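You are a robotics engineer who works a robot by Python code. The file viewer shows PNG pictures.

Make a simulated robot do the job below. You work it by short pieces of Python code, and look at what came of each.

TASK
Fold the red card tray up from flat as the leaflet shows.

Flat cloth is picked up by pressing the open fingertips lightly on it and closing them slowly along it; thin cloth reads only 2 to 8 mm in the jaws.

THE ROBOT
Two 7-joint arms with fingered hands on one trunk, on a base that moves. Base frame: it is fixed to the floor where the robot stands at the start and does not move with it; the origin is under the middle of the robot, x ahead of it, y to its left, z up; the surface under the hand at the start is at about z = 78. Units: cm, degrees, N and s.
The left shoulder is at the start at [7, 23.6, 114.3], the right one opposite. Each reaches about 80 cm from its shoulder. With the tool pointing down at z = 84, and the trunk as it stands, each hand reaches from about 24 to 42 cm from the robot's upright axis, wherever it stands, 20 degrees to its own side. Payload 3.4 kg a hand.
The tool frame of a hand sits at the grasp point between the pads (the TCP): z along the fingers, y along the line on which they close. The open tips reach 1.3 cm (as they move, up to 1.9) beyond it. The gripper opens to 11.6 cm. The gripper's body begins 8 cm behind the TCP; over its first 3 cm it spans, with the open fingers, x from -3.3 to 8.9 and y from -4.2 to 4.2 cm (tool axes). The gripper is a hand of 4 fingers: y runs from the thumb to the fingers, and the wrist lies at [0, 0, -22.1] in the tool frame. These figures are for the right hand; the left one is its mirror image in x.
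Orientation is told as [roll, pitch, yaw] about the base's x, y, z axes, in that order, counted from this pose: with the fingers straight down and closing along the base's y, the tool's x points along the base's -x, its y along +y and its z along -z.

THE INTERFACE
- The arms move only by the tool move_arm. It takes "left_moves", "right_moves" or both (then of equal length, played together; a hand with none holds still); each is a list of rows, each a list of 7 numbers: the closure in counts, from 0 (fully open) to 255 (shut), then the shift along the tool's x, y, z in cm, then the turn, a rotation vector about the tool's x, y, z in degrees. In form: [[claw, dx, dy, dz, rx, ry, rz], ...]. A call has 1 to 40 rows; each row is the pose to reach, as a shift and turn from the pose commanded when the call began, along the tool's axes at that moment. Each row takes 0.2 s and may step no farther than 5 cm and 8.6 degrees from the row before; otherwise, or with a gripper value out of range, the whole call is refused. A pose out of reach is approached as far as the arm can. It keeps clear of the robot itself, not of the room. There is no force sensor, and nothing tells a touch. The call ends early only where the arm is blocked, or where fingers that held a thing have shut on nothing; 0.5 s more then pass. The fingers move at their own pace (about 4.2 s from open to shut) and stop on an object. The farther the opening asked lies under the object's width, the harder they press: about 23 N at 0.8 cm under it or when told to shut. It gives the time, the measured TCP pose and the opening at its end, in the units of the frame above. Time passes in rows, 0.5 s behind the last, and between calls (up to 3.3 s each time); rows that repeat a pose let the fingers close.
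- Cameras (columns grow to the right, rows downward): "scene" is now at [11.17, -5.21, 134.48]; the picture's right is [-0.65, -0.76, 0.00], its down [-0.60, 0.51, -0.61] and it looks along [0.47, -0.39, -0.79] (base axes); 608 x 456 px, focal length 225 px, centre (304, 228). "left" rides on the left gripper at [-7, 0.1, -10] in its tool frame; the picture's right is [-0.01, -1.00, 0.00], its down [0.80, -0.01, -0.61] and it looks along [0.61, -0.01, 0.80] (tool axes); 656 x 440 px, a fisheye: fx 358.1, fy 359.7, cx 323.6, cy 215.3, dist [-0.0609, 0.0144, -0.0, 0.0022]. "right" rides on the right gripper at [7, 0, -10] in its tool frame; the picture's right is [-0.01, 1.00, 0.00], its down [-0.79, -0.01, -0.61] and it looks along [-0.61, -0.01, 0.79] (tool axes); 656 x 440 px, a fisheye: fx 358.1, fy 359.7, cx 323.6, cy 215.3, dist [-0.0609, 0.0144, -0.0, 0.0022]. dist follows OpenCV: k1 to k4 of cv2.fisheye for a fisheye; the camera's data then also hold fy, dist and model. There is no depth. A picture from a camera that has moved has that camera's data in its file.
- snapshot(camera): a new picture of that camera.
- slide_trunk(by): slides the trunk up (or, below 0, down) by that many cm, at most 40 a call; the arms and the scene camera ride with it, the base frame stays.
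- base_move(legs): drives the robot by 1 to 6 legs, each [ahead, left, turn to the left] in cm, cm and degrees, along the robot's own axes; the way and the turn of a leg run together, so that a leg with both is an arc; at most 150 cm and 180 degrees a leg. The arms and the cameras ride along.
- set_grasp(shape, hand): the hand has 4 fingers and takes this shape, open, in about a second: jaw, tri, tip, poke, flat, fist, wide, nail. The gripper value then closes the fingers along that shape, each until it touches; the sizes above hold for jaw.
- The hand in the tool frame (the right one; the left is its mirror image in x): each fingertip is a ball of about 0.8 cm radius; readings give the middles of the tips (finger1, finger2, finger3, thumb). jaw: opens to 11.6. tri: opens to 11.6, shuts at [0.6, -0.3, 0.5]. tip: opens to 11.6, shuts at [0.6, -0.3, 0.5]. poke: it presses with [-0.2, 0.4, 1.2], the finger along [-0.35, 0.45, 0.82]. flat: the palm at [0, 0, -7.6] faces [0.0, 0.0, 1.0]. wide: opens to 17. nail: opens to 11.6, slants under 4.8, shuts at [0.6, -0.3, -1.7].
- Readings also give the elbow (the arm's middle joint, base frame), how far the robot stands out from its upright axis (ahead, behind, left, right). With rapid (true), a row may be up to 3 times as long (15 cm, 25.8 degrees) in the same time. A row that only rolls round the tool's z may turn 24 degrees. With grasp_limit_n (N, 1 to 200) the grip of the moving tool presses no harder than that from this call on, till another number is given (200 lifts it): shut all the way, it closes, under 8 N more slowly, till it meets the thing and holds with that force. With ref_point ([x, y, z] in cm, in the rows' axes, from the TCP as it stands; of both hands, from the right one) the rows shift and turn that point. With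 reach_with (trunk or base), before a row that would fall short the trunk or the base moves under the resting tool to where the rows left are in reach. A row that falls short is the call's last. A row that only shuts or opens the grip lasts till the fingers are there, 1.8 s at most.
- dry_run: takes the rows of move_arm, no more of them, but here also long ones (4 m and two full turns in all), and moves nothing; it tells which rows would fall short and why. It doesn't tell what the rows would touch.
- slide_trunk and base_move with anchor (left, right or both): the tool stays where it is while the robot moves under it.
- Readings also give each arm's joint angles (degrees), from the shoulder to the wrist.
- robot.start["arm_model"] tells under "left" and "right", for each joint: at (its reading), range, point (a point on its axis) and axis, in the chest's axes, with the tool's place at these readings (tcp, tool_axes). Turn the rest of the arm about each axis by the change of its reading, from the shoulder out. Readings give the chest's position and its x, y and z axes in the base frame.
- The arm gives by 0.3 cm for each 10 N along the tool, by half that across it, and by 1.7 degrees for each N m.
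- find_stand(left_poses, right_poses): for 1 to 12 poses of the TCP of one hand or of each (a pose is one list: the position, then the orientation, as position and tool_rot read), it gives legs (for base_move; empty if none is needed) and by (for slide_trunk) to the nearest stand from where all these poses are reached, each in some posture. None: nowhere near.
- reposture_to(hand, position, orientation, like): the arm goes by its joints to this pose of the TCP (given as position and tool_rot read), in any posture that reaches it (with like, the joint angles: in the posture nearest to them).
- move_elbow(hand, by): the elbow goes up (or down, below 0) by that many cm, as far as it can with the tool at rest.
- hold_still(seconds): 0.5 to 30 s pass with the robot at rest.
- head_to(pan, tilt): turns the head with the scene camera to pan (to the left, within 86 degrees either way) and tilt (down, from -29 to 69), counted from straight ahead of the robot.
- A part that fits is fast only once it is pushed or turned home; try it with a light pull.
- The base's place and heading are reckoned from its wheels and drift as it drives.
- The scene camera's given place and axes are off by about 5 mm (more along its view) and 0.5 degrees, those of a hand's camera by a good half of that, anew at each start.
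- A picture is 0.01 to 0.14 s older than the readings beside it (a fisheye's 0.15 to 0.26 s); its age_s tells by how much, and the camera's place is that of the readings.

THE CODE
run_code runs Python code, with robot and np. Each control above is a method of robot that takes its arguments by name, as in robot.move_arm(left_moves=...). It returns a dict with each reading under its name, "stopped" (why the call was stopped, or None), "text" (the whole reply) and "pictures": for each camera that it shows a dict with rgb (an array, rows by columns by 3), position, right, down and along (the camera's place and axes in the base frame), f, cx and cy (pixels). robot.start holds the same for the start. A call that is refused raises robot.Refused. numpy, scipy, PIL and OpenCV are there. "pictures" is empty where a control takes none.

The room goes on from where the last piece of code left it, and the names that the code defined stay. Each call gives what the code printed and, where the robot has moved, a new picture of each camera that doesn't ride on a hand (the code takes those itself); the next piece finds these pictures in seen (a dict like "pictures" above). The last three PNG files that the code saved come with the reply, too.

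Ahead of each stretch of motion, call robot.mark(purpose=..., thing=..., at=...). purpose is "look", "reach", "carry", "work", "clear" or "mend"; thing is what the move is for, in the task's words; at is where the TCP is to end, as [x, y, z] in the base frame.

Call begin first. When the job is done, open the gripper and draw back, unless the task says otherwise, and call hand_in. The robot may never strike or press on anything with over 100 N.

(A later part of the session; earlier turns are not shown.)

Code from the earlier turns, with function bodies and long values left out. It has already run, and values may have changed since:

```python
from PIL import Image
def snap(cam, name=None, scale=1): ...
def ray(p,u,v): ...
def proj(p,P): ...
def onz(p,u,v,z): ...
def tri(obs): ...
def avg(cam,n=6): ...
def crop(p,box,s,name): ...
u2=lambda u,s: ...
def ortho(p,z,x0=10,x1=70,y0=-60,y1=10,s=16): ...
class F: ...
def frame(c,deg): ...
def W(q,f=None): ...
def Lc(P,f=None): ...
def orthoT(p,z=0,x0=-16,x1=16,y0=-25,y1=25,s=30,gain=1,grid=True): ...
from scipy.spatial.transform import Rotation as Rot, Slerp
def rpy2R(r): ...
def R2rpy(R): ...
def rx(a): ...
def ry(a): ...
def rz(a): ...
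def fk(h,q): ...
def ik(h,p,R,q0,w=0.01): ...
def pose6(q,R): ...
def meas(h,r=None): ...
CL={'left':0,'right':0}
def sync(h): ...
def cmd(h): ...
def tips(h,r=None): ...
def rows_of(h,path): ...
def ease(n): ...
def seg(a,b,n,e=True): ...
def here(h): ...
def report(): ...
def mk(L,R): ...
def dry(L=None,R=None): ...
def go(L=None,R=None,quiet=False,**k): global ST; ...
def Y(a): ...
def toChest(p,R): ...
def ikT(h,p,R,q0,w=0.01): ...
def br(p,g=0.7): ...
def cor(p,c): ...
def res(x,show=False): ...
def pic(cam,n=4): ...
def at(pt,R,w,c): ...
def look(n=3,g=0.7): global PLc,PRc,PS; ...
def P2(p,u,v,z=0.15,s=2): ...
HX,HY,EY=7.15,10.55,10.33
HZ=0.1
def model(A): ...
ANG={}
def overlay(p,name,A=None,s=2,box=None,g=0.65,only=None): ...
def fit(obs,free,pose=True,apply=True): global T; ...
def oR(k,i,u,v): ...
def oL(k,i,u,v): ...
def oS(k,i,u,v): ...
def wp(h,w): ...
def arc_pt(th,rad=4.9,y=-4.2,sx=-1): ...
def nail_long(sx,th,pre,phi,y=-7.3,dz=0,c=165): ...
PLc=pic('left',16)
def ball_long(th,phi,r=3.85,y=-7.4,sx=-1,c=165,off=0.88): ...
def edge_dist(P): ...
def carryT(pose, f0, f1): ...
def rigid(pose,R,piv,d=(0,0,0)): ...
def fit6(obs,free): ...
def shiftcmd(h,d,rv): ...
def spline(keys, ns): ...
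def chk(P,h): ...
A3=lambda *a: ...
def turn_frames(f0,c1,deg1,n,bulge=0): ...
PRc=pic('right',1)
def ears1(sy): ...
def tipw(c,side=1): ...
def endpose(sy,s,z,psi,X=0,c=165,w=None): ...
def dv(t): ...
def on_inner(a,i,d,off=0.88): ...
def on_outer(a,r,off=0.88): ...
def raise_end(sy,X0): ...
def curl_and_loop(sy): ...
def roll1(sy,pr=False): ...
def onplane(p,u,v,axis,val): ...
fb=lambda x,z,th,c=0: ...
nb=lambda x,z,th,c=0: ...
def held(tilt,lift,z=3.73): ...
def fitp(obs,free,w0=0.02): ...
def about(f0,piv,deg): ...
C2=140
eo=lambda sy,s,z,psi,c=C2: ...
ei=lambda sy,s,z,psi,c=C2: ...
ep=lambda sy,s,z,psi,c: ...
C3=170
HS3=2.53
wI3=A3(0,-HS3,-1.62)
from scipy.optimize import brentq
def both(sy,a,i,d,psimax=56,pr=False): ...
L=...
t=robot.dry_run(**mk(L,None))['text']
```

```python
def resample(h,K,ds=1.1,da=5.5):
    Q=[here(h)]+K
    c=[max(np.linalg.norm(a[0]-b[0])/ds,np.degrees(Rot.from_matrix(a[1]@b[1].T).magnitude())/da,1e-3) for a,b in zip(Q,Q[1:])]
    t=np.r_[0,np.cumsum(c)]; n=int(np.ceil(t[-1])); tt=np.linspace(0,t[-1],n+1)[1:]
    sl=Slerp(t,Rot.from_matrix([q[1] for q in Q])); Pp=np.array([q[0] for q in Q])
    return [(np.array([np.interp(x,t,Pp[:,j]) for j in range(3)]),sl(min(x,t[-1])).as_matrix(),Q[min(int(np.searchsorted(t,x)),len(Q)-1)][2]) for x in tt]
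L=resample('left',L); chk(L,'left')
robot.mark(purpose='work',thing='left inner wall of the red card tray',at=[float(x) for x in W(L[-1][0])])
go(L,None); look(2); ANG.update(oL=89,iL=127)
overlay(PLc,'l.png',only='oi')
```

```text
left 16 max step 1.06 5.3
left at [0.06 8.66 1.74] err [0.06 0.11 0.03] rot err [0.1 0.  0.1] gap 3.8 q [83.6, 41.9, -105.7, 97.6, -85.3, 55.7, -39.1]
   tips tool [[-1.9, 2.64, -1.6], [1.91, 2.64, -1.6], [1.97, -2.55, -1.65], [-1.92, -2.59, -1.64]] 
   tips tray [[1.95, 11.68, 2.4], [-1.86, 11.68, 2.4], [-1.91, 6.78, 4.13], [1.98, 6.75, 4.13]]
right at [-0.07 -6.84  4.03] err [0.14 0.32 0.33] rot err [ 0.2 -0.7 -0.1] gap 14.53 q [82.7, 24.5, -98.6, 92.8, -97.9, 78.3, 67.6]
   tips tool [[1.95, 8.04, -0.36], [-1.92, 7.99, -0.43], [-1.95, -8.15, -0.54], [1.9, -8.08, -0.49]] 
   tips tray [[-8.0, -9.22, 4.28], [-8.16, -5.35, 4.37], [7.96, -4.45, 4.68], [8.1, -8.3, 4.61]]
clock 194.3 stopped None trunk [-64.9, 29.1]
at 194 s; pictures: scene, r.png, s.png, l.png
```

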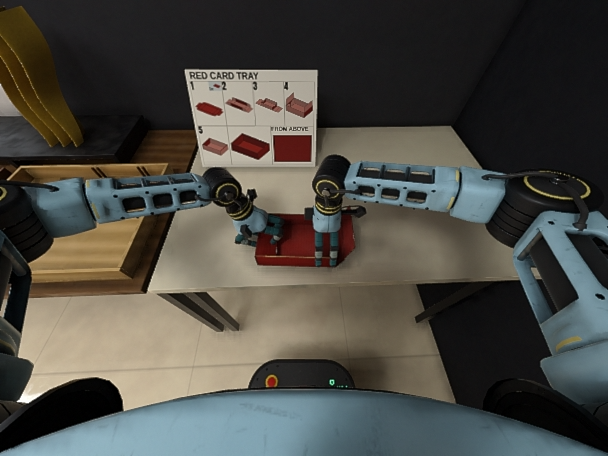

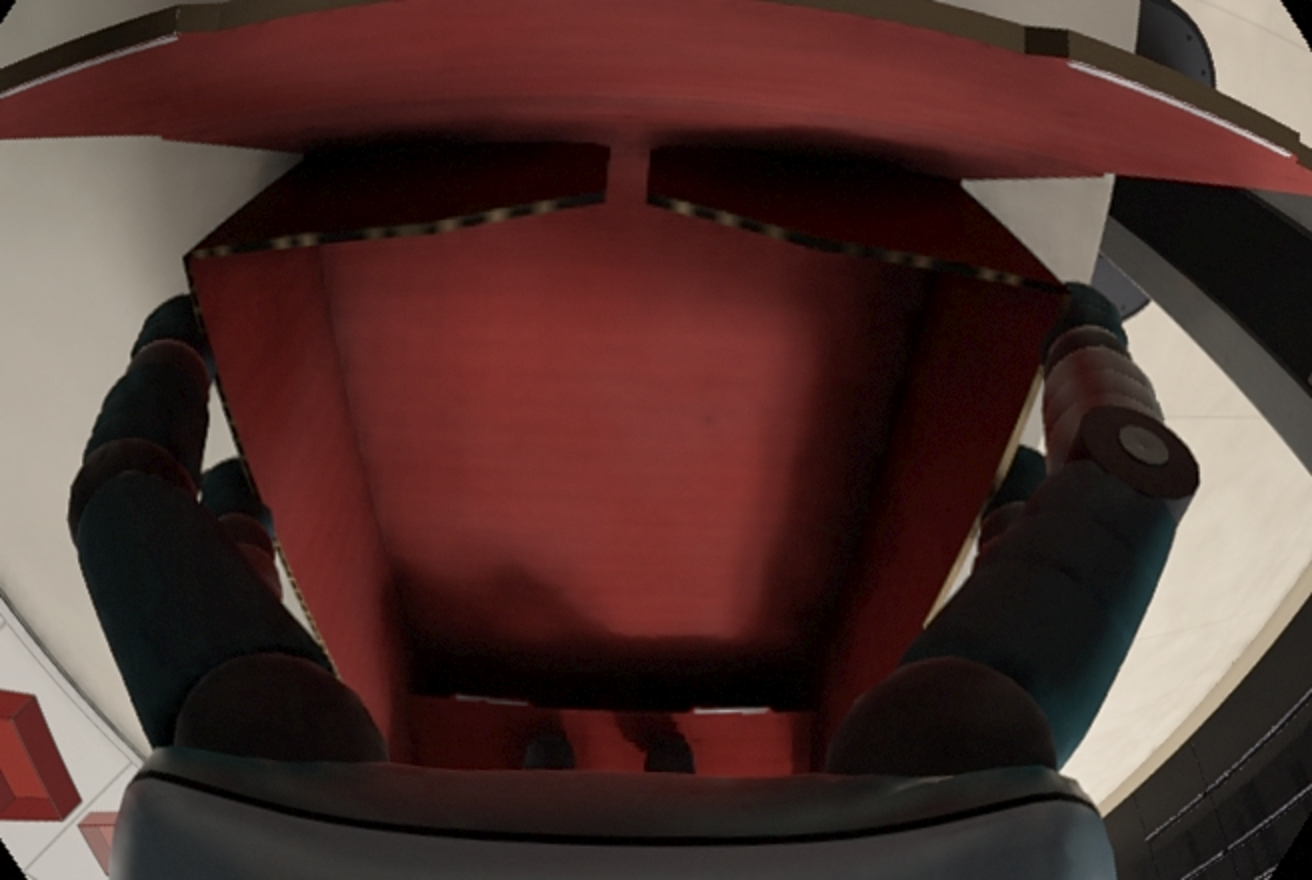

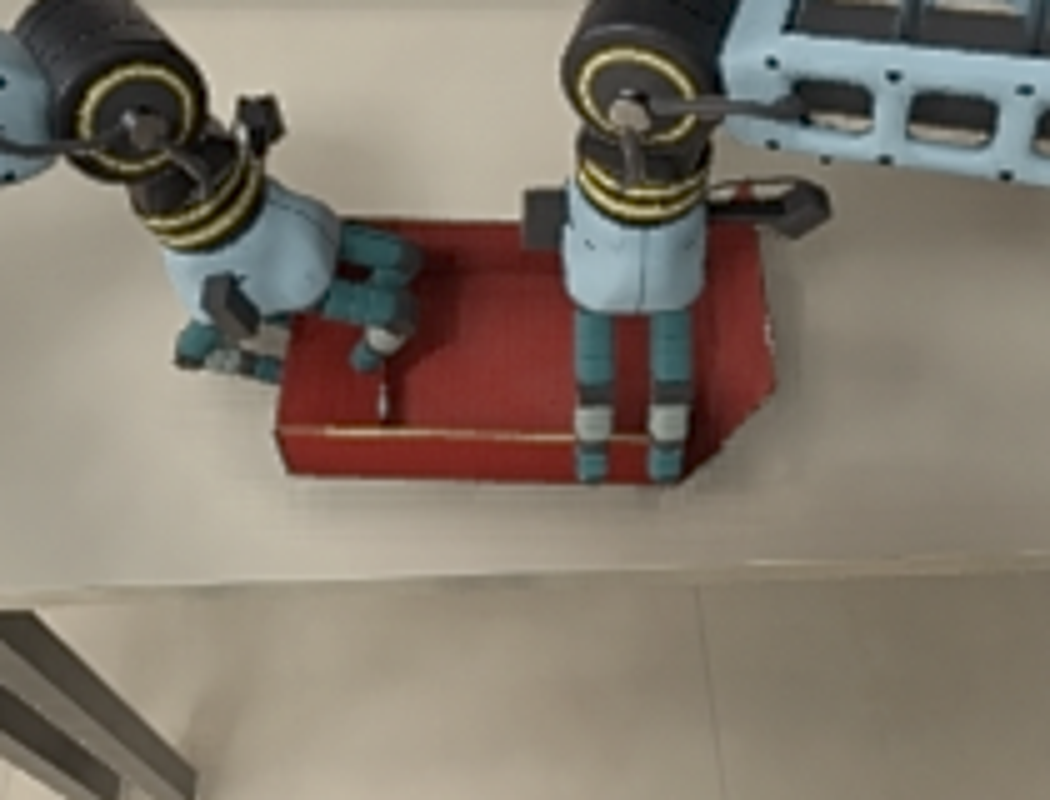

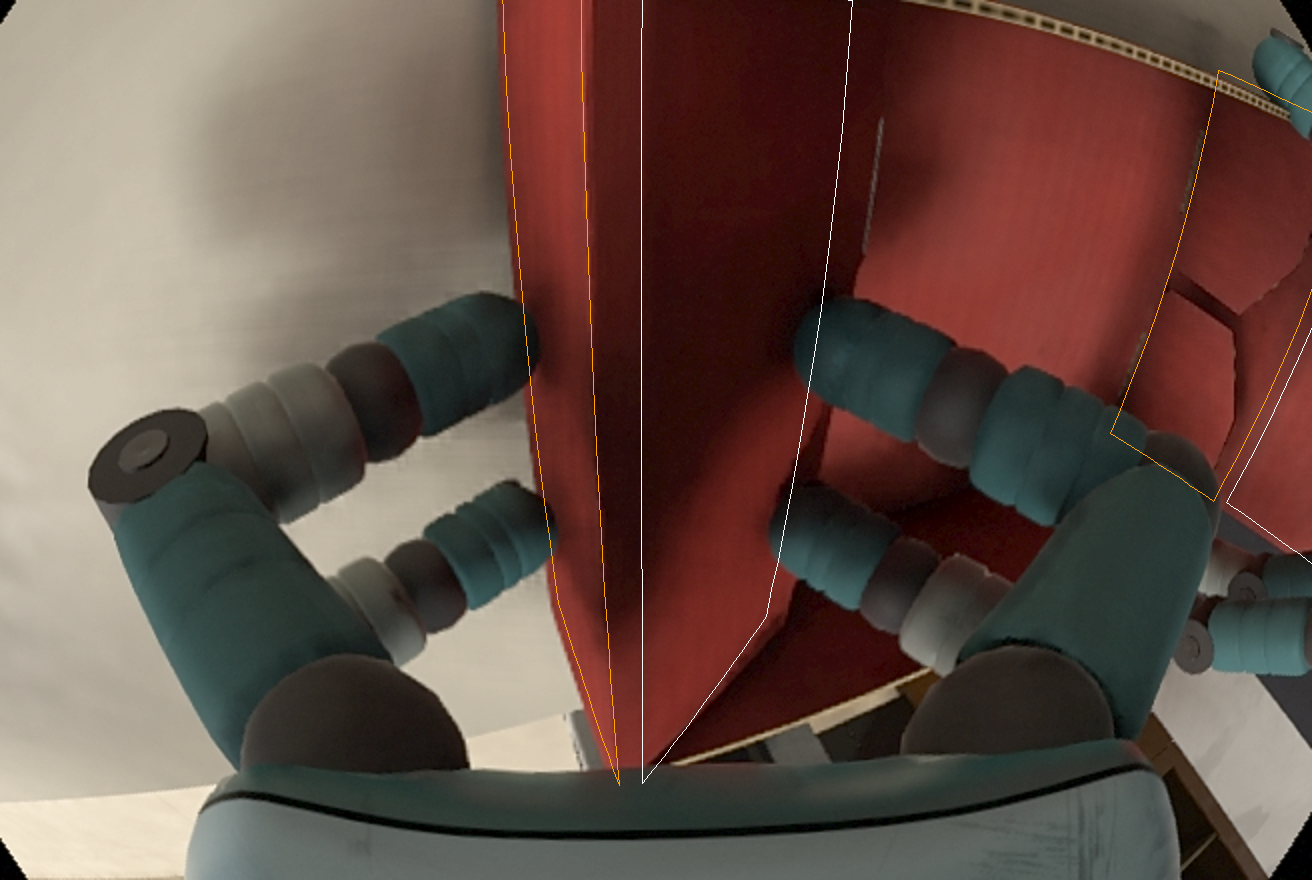

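```python
def pinch_rows(sy):
    P=[]
    for hs,s,z,psi,c in[(2.35,.88,2.25,17,C3),(2.08,.86,2.12,15,255),(1.8,.84,2.0,12.5,255),(1.53,.82,1.9,10,255),(1.25,.8,1.8,7,255),(1.0,.76,1.75,4.5,255),(0.92,.70,1.7,3,255),(0.92,.70,1.7,3,255),(0.92,.70,1.7,3,255)]:
        P.append(endpose(sy,s,z,psi,c=c,w=A3(0,hs,np.interp(hs,[.6,2.6],[-1.87,-1.62]))))
    return P
L=pinch_rows(1); chk(L,'left')
robot.mark(purpose='work',thing='left inner wall of the red card tray, tabs into the slots',at=[float(x) for x in W(L[-1][0])])
go(L,None,grasp_limit_n=16); look(2); ANG.update(oL=90,iL=180)
crop(br(PRc,.5),(200,300,420,400),6,'a.png')
```

```text
left 9 max step 0.44 3.0
left at [ 0.15 10.17  0.03] err [ 0.15 -0.06  0.11] rot err [ 0.  -0.1  0. ] gap 1.68 q [86.8, 33.1, -110.8, 94.2, -93.2, 65.0, -29.2]
   tips tool [[-1.89, 1.15, -2.06], [1.92, 1.37, -1.99], [1.93, -1.55, -1.97], [-1.78, -1.6, -1.92]] 
   tips tray [[2.03, 11.43, 2.03], [-1.78, 11.64, 1.94], [-1.79, 8.73, 2.08], [1.92, 8.68, 2.03]]
right at [-0.07 -6.83  4.03] err [0.14 0.33 0.33] rot err [ 0.2 -0.8 -0.1] gap 14.53 q [82.7, 24.4, -98.6, 92.7, -97.9, 78.3, 67.6]
   tips tool [[1.95, 8.04, -0.36], [-1.92, 7.99, -0.43], [-1.95, -8.15, -0.54], [1.9, -8.08, -0.49]] 
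   tips tray [[-8.0, -9.21, 4.27], [-8.16, -5.34, 4.36], [7.95, -4.44, 4.69], [8.09, -8.29, 4.63]]
clock 196.7 stopped None trunk [-64.9, 29.1]
at 198 s; pictures: scene, l.png, s.png, a.png
```

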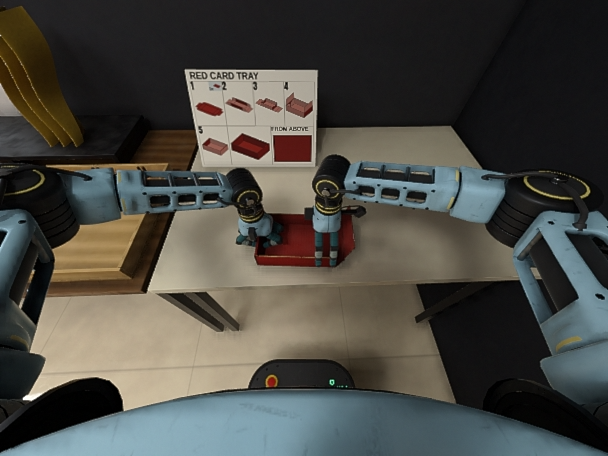

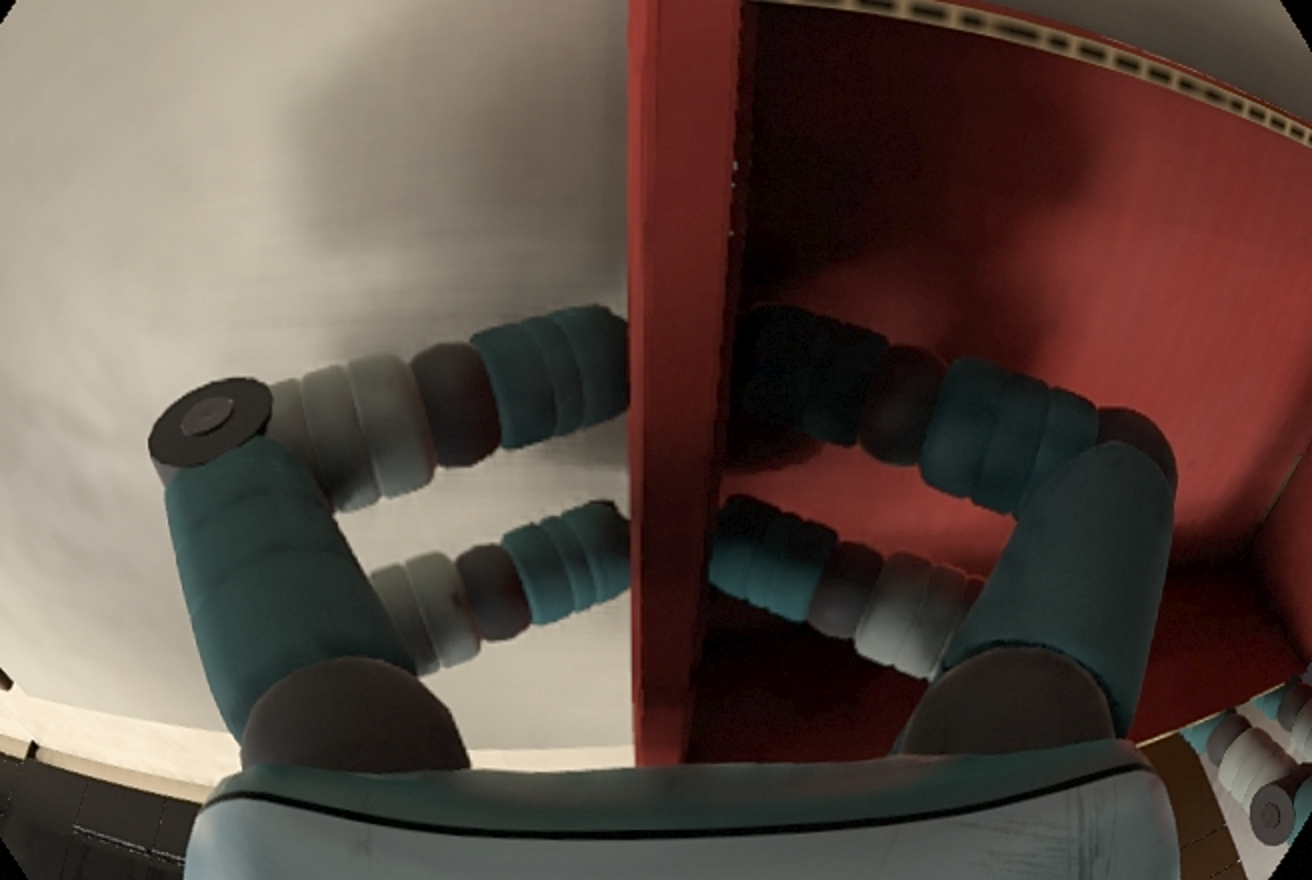

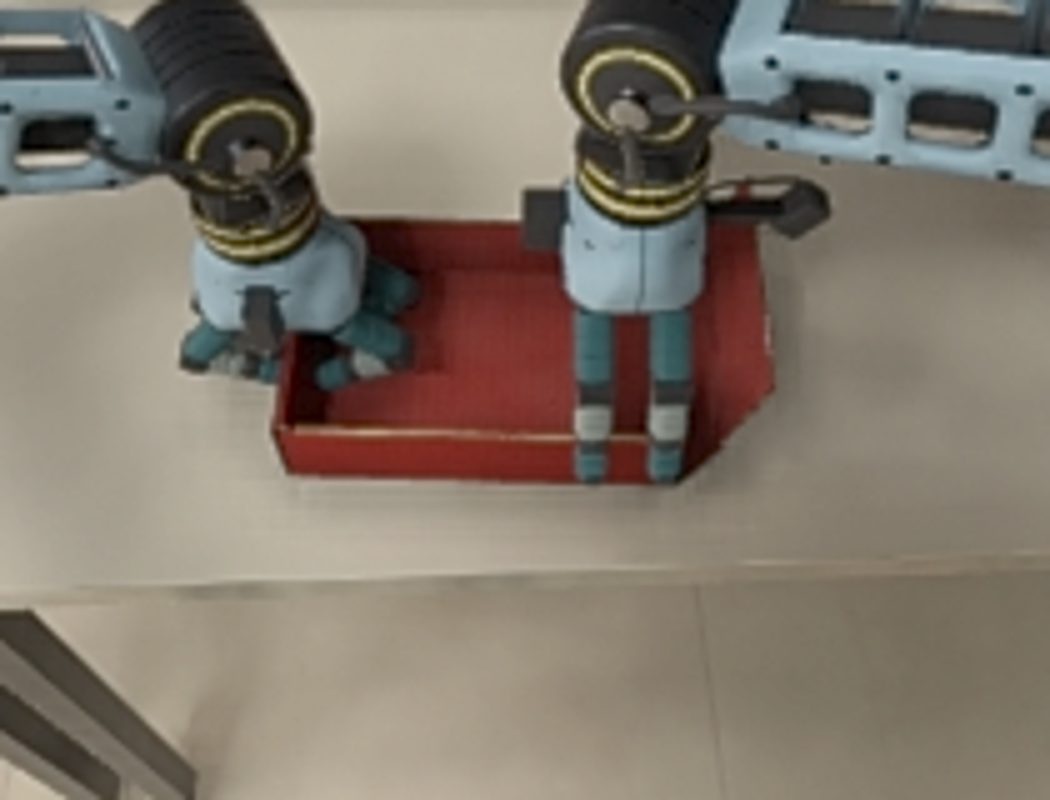

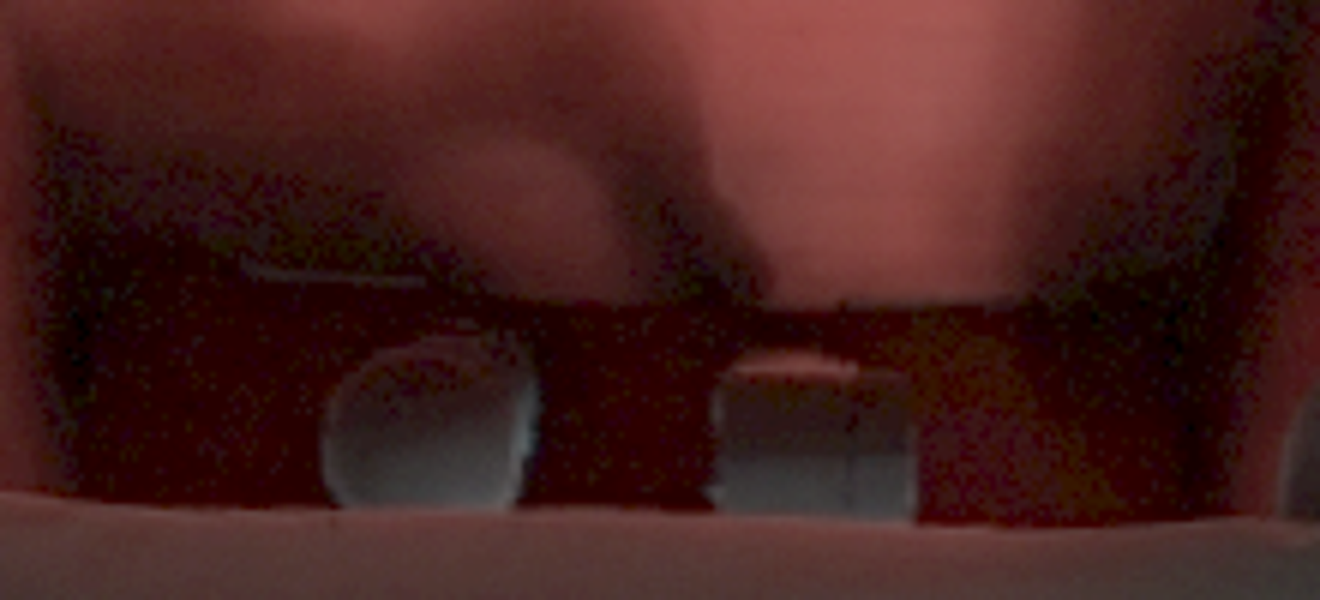

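```python
h=here('left'); L=[(h[0]+A3(0,dy,0.1),h[1],255) for dy in(0.05,0.1,0.15,0.2,0.25)]
go(L,None,grasp_limit_n=200); look(4)
crop(br(PRc,.5),(200,300,420,400),6,'a.png'); crop(br(PLc,.45),(250,0,450,300),3,'l.png')
```

```text
left at [-0.03 10.54 -0.18] err [-0.03  0.06 -0.2 ] rot err [-0.1  0.1  0. ] gap 0.75 q [86.8, 33.8, -110.9, 94.6, -93.2, 65.0, -29.5]
   tips tool [[-1.81, 0.69, -2.16], [1.95, 0.75, -2.13], [1.9, -0.92, -1.92], [-1.91, -0.96, -2.03]] 
   tips tray [[1.79, 11.35, 1.94], [-1.97, 11.41, 1.91], [-1.92, 9.73, 1.79], [1.89, 9.69, 1.9]]
right at [-0.07 -6.86  4.03] err [0.14 0.3  0.33] rot err [ 0.2 -0.6  0.1] gap 14.53 q [82.7, 24.6, -98.6, 92.9, -97.9, 78.3, 67.6]
   tips tool [[1.95, 8.04, -0.36], [-1.92, 7.99, -0.43], [-1.95, -8.15, -0.54], [1.87, -8.04, -0.58]] 
   tips tray [[-7.99, -9.27, 4.3], [-8.16, -5.4, 4.38], [7.95, -4.44, 4.66], [8.06, -8.26, 4.69]]
clock 199.3 stopped None trunk [-64.9, 29.1]
at 199 s; pictures: scene, s.png, a.png, l.png
```

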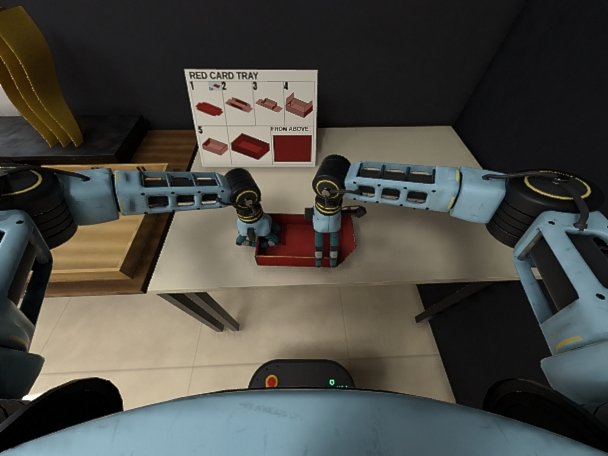

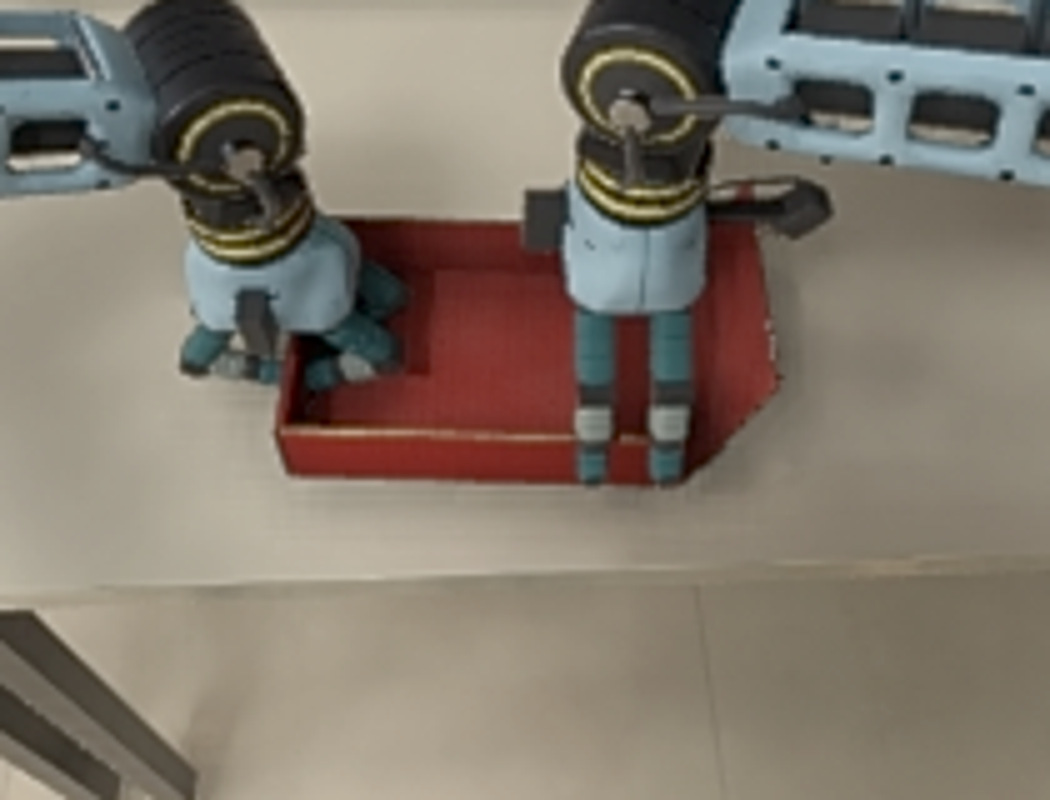

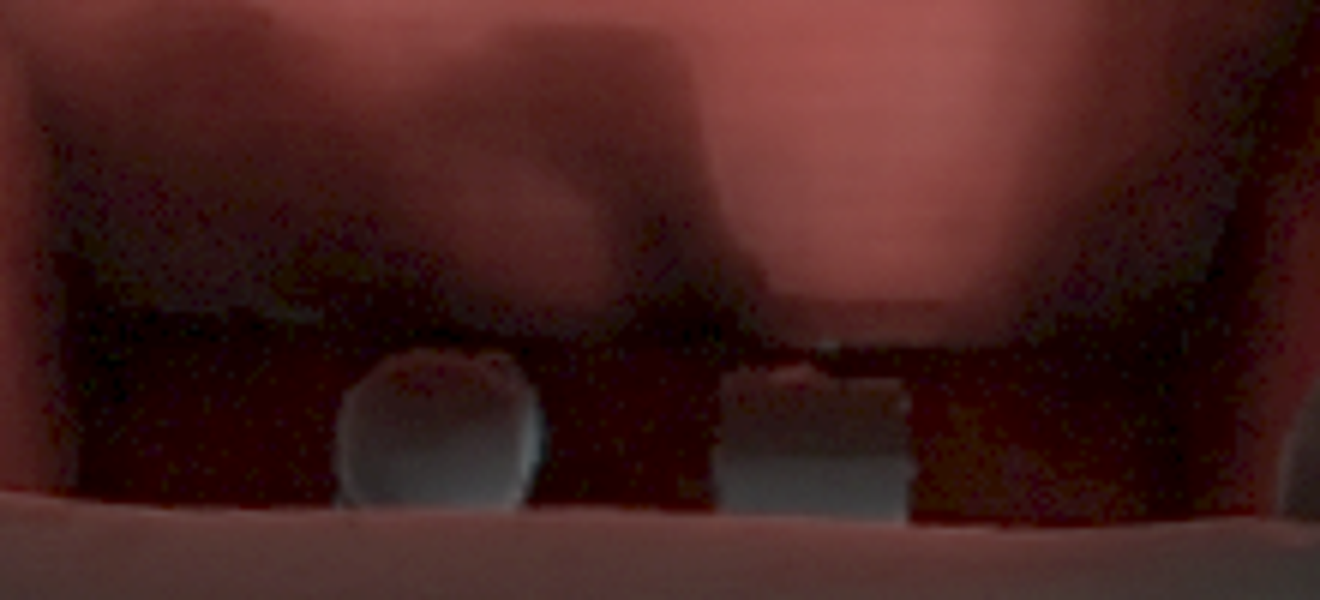

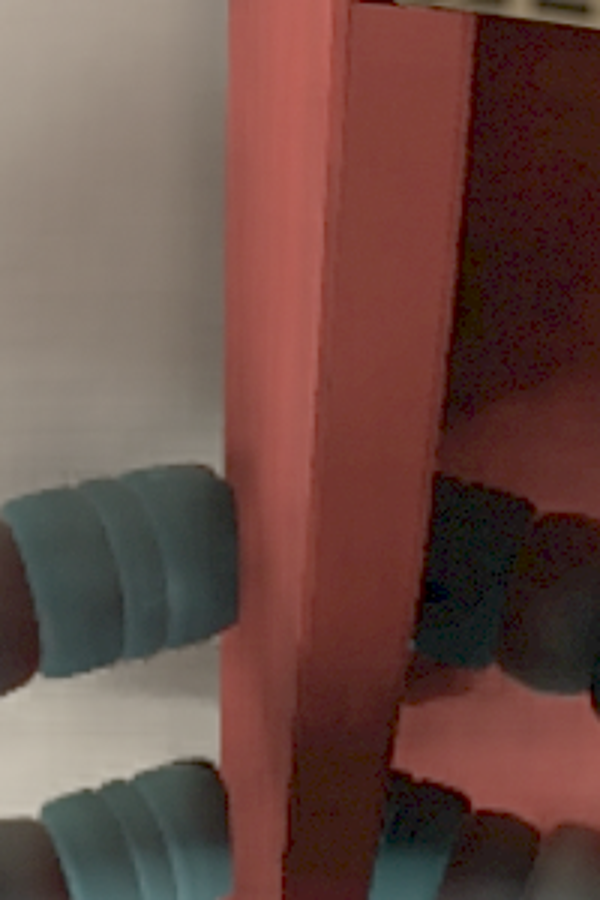

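```python
def deep(cam,box,s,name,n=12,gain=3.0,g=0.6):
    ims=[robot.snapshot(camera=cam)['pictures'][cam]['rgb'].astype(float) for _ in range(n)]
    m=np.mean(ims,0); print('frame noise',np.std(ims,0).mean().round(2))
    im=Image.fromarray((255*np.clip(m/255*gain,0,1)**g).astype(np.uint8)).crop(box); im.resize((im.width*s,im.height*s),Image.BICUBIC).save(name); return m
deep('right',(200,320,420,390),6,'a.png')
M=model(ANG)
for k in('sfL','snL'): print(k,((proj(PRc,W(M[k]))+.5-[200,320])*6).round(0).tolist())
```

```text
frame noise 1.86
sfL [[466.0, 187.0], [237.0, 170.0], [241.0, 184.0], [468.0, 202.0]]
snL [[822.0, 201.0], [1053.0, 200.0], [1049.0, 214.0], [820.0, 215.0]]
at 199 s; pictures: a.png
```

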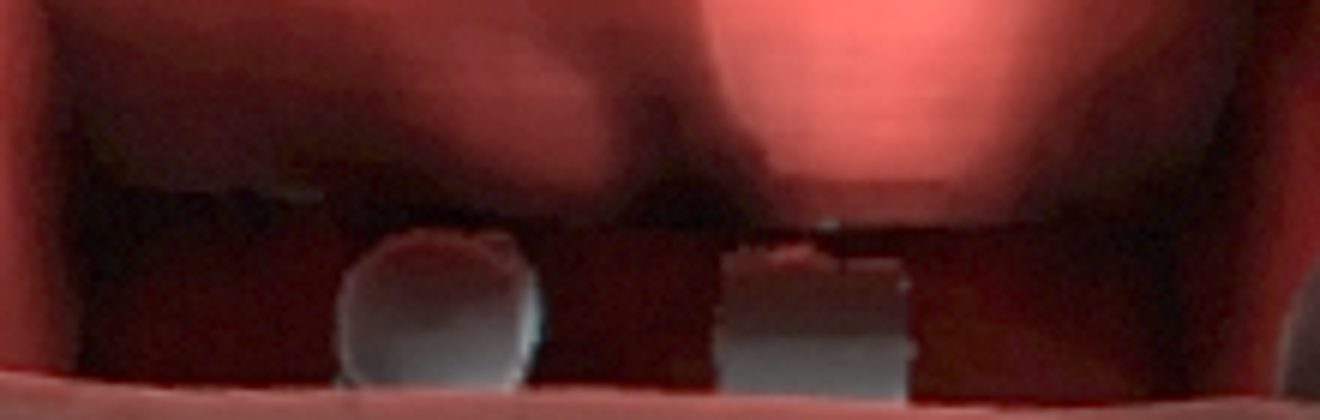

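```python
for u,v in[(345,40),(473,40),(305,620),(415,620)]: print(P2(PLc,250+u/3,v/3,5.4,1))
h=here('left'); p=h[0]
L=[(p+A3(0,-0.03,-0.25),h[1],255),(p+A3(0,-0.05,-0.5),h[1],255),(p+A3(0,-0.05,-0.55),h[1],255),(p+A3(0,-0.1,-0.3),h[1],210),(p+A3(0,-0.15,-0.2),h[1],210),(p+A3(0,-0.2,0.1),h[1],210)]
L+=seg(L[-1],(A3(0,HY-0.2,5.3),Y(0),210),5)
chk(L,'left')
go(L,None); look(2); deep('right',(200,320,420,390),6,'a.png',n=6)
```

```text
[ 6.59 10.53  5.4 ]
[6.64 9.97 5.4 ]
[ 3.58 10.58  5.4 ]
[3.55 9.97 5.4 ]
left 11 max step 1.28 0.7
left at [ 0.15 10.43  5.33] err [0.15 0.08 0.03] rot err [-0.2 -0.1  0. ] gap 2.05 q [93.3, 33.6, -109.4, 98.0, -89.8, 72.1, -27.2]
   tips tool [[-1.87, 1.88, -1.8], [1.9, 1.83, -1.71], [1.85, -1.79, -1.67], [-1.9, -1.78, -1.67]] 
   tips tray [[2.02, 12.32, 7.13], [-1.75, 12.27, 7.03], [-1.7, 8.65, 7.0], [2.05, 8.66, 7.01]]
right at [-0.08 -6.84  4.02] err [0.13 0.32 0.32] rot err [ 0.2 -0.6  0.1] gap 14.53 q [82.6, 24.4, -98.7, 92.7, -98.0, 78.3, 67.5]
   tips tool [[1.95, 8.04, -0.36], [-1.92, 7.99, -0.43], [-1.95, -8.15, -0.54], [1.87, -8.04, -0.58]] 
   tips tray [[-8.0, -9.25, 4.29], [-8.17, -5.38, 4.37], [7.94, -4.43, 4.65], [8.05, -8.25, 4.68]]
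clock 202.6 stopped None trunk [-64.9, 29.1]
frame noise 1.62
at 203 s; pictures: scene, l.png, s.png, a.png
```

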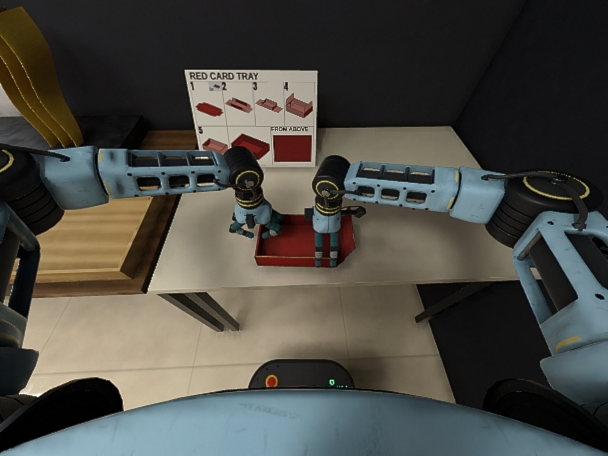

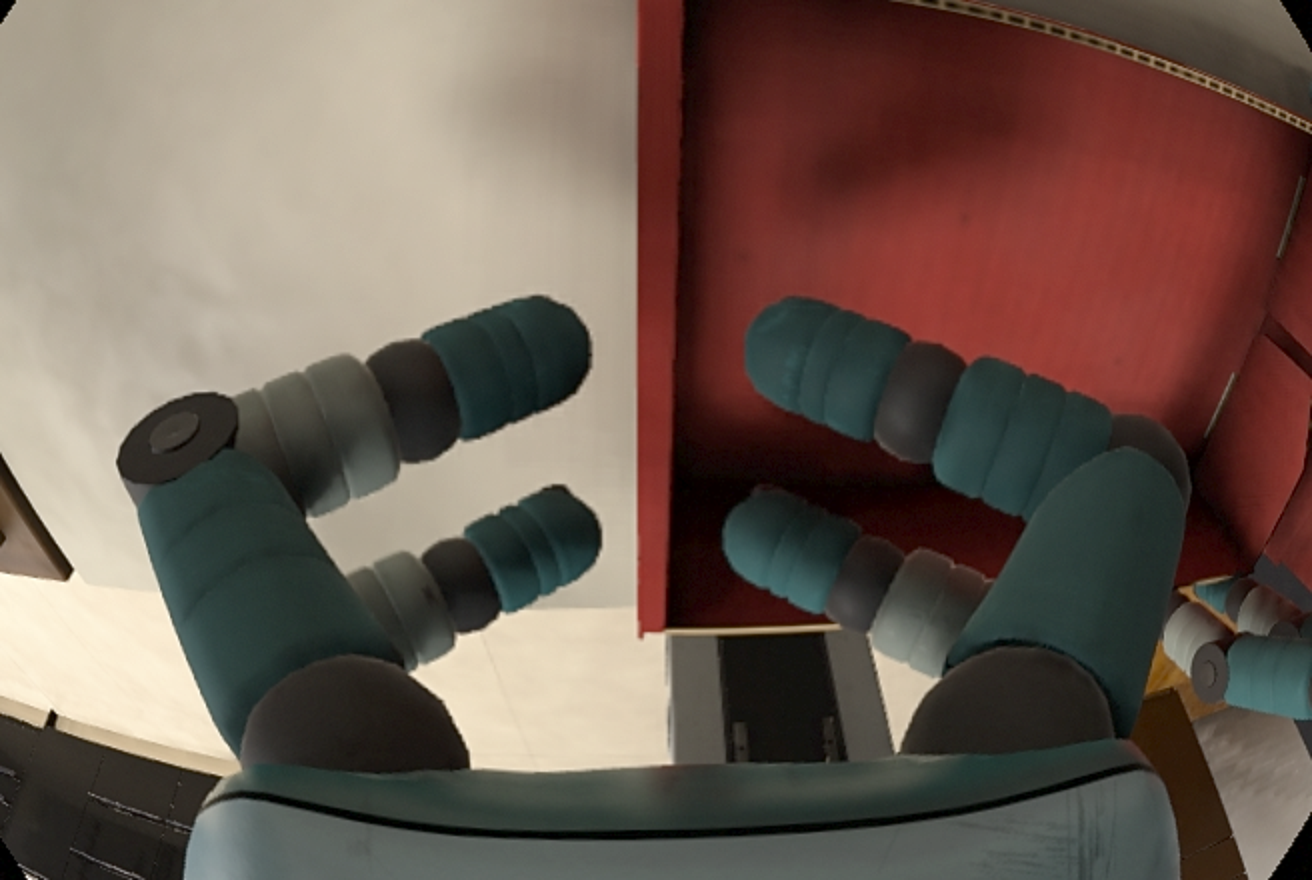

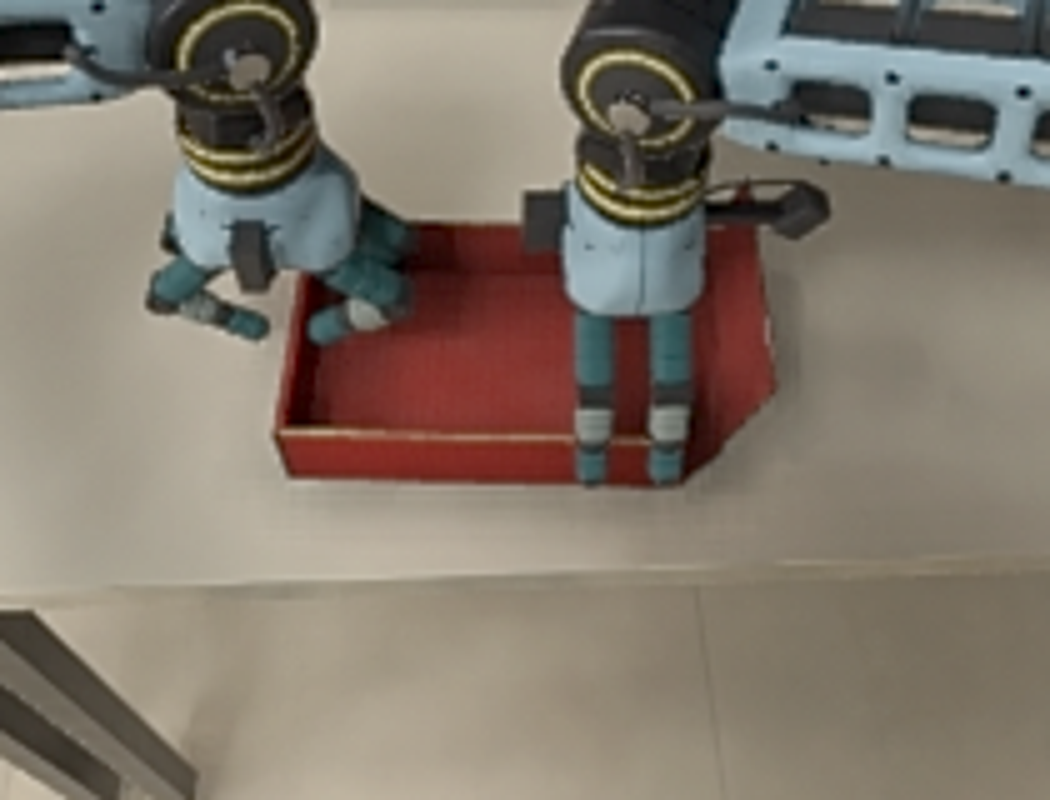

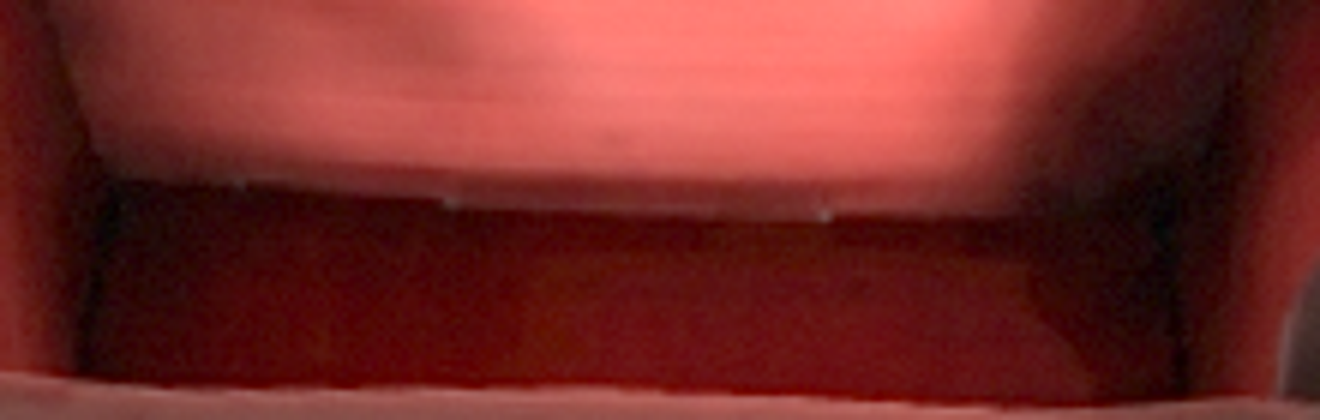

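```python
for u,v in[(639,100),(683,100),(639,500),(670,500)]: print(P2(PLc,u,v,5.4,2))
L=[(A3(-0.1,10.22,z),Y(0),255) for z in(5.25,5.2,5.1,4.95,4.75,4.5,4.2,3.95,3.85)]
robot.mark(purpose='work',thing='top of the left end wall of the red card tray',at=[float(x) for x in W(L[-1][0])])
go(L,None,grasp_limit_n=10); look(2); deep('right',(200,320,420,390),6,'a.png',n=6)
```

```text
[ 5.02 10.54  5.4 ]
[5.02 9.92 5.4 ]
[-2.54 10.56  5.4 ]
[-2.55  9.95  5.4 ]
left at [-0.07 10.23  4.14] err [0.03 0.01 0.29] rot err [-0.  -0.4 -0.1] gap 0.02 q [92.0, 33.3, -109.9, 97.6, -91.0, 70.9, -27.0]
   tips tool [[-1.84, 0.62, -2.02], [1.93, 0.53, -2.01], [1.88, -0.61, -1.78], [-1.86, -0.56, -1.75]] 
   tips tray [[1.76, 10.85, 6.17], [-2.01, 10.77, 6.14], [-1.96, 9.63, 5.91], [1.78, 9.67, 5.9]]
right at [-0.11 -6.85  4.03] err [0.11 0.31 0.33] rot err [ 0.1 -0.6 -0.2] gap 14.65 q [82.6, 24.4, -98.7, 92.4, -98.0, 78.3, 67.4]
   tips tool [[1.89, 8.06, -0.43], [-1.92, 7.99, -0.43], [-1.95, -8.15, -0.54], [1.77, -8.06, -0.46]] 
   tips tray [[-8.06, -9.16, 4.37], [-8.19, -5.35, 4.38], [7.92, -4.48, 4.66], [8.03, -8.2, 4.57]]
clock 204.9 stopped None trunk [-64.9, 29.1]
frame noise 2.19
at 205 s; pictures: scene, l.png, s.png, a.png
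```

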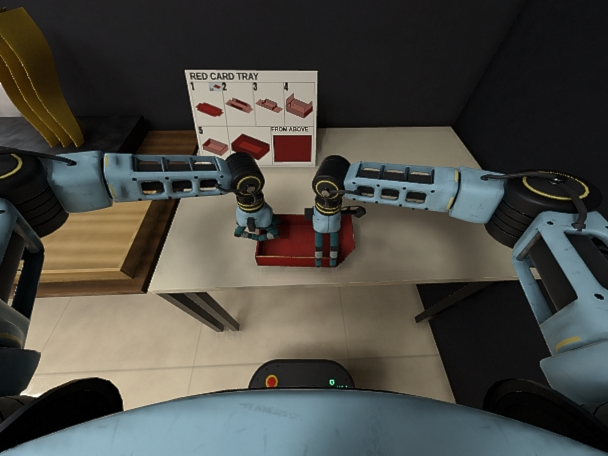

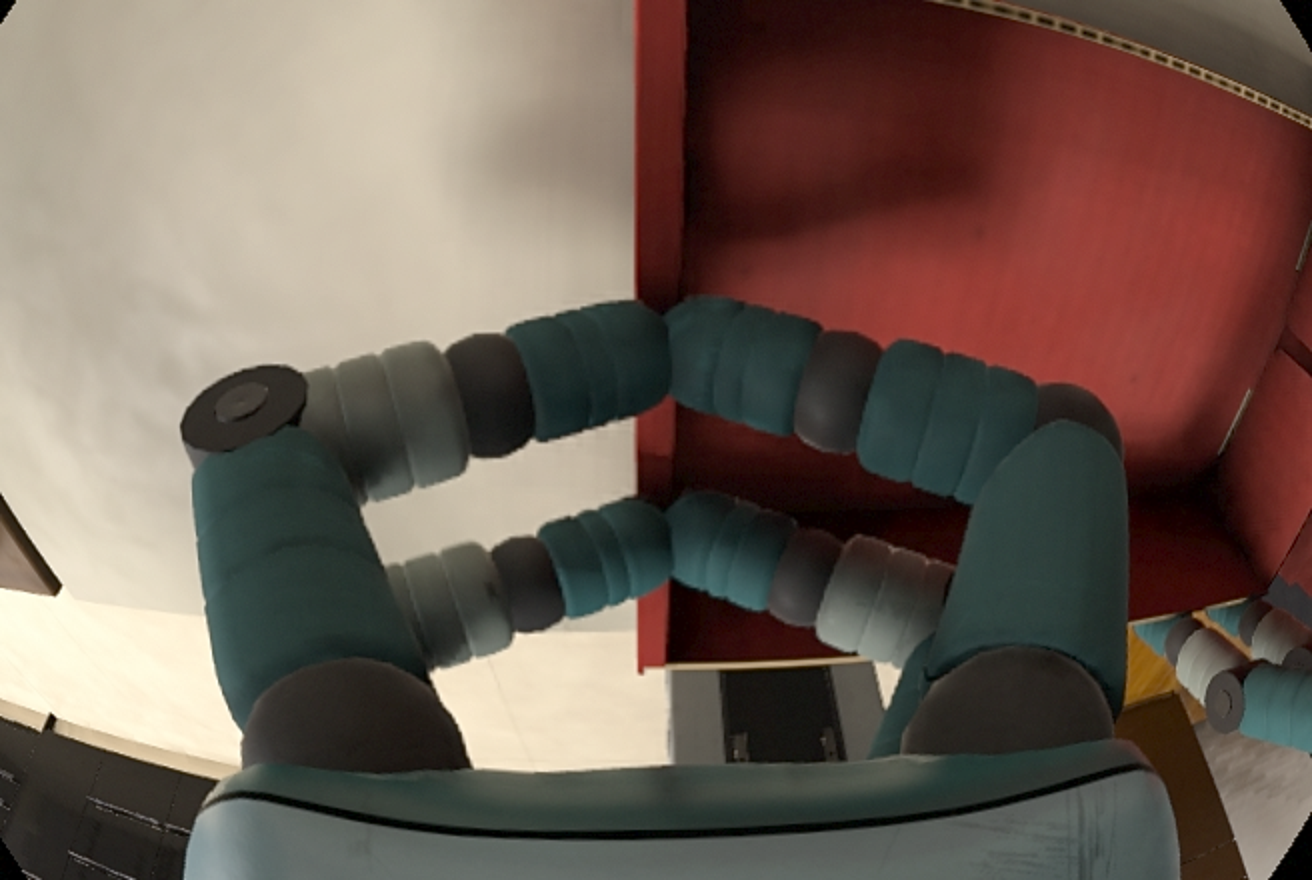

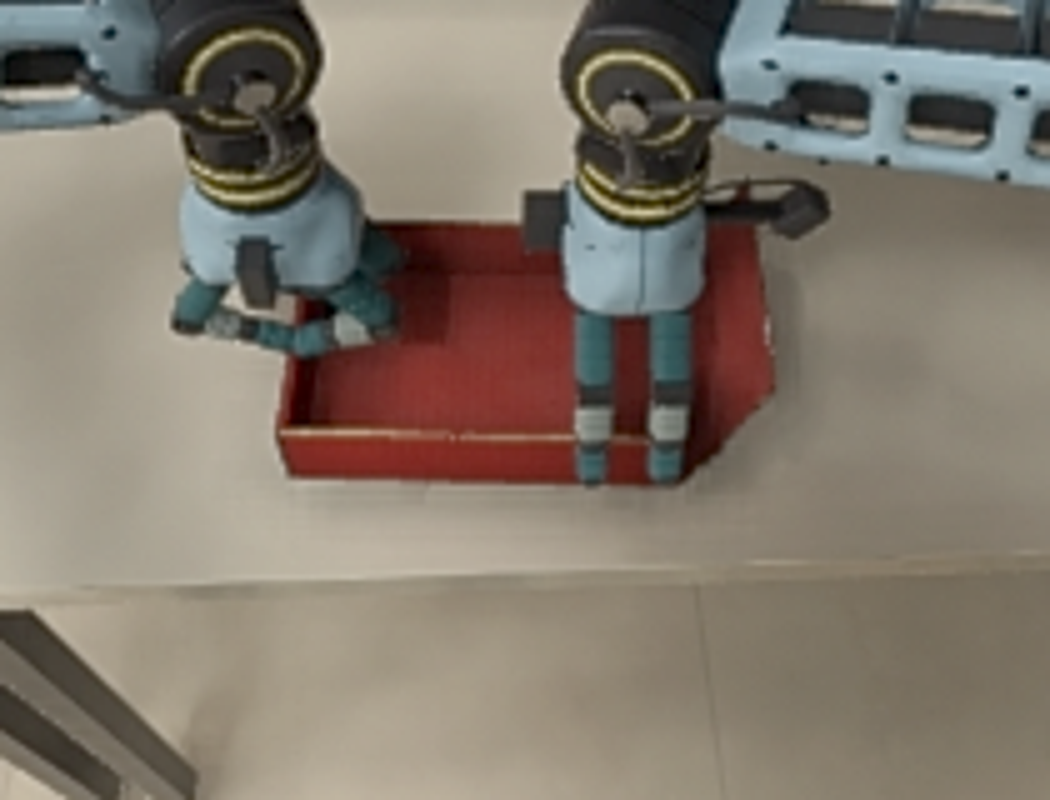

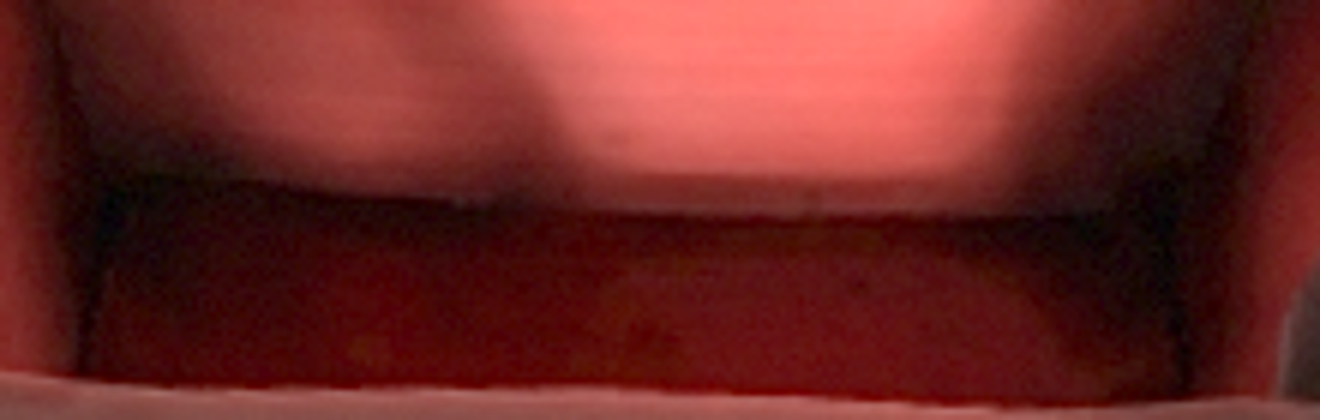

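```python
L=[(A3(-0.1,10.2,z),Y(0),255) for z in(3.6,3.5,3.5)]
robot.mark(purpose='work',thing='top of the left end wall of the red card tray',at=[float(x) for x in W(L[-1][0])])
go(L,None)
L=spline([L[-1],(A3(-0.1,10.0,6.4),Y(3),255),(A3(0,8.8,8.1),Y(40),0),(A3(0,6.4,8.2),Y(76),0),(A3(0,5.0,8.0),Y(90),0)],[2,5,5,3])
chk(L,'left')
t=robot.dry_run(**mk(L,None))['text']; print(t)
if t.startswith('every row is in reach'):
    robot.mark(purpose='reach',thing='long walls of the red card tray',at=[float(x) for x in W([0,5,3.8])])
    go(L,None,quiet=True); ST=robot.set_grasp(shape='wide',hand='left'); CL['left']=0; report()
    look(2); deep('right',(200,320,420,390),6,'a.png',n=6)
```

```text
left at [-0.04 10.29  4.18] err [0.06 0.09 0.68] rot err [-0.2 -0.3 -0.1] gap 0.02 q [91.8, 33.1, -109.9, 97.3, -91.2, 70.7, -27.0]
   tips tool [[-1.84, 0.62, -2.02], [1.9, 0.4, -2.18], [1.87, -0.62, -1.74], [-1.86, -0.56, -1.75]] 
   tips tray [[1.79, 10.91, 6.21], [-1.95, 10.7, 6.35], [-1.92, 9.68, 5.91], [1.81, 9.73, 5.94]]
right at [-0.03 -6.84  4.06] err [0.18 0.31 0.36] rot err [ 0.1 -0.6 -0.2] gap 14.65 q [82.5, 24.3, -98.7, 92.2, -97.9, 78.3, 67.3]
   tips tool [[1.85, 7.99, -0.46], [-1.92, 7.99, -0.43], [-1.95, -8.15, -0.54], [1.77, -8.06, -0.46]] 
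   tips tray [[-7.92, -9.11, 4.43], [-8.12, -5.34, 4.41], [8.0, -4.47, 4.69], [8.1, -8.19, 4.6]]
clock 205.9 stopped None trunk [-64.9, 29.1]
left 15 max step 1.68 9.1
every row is in reach
left fingertips at the last pose, as now bent (base frame): [[42.6, -19.4, 87.9], [41.4, -23.0, 88.0], [42.3, -23.4, 87.6], [43.6, -19.9, 87.7]]
Traceback (most recent call last):
  File "code93", line 9, in <module>
    go(L,None,quiet=True); ST=robot.set_grasp(shape='wide',hand='left'); CL['left']=0; report()
    ~~^^^^^^^^^^^^^^^^^^^
  File "code8", line 37, in go
    ST=robot.move_arm(**mk(L,R),**k)
Refused: row 5 steps farther than a row can; nothing moved
at 206 s; pictures: scene
```

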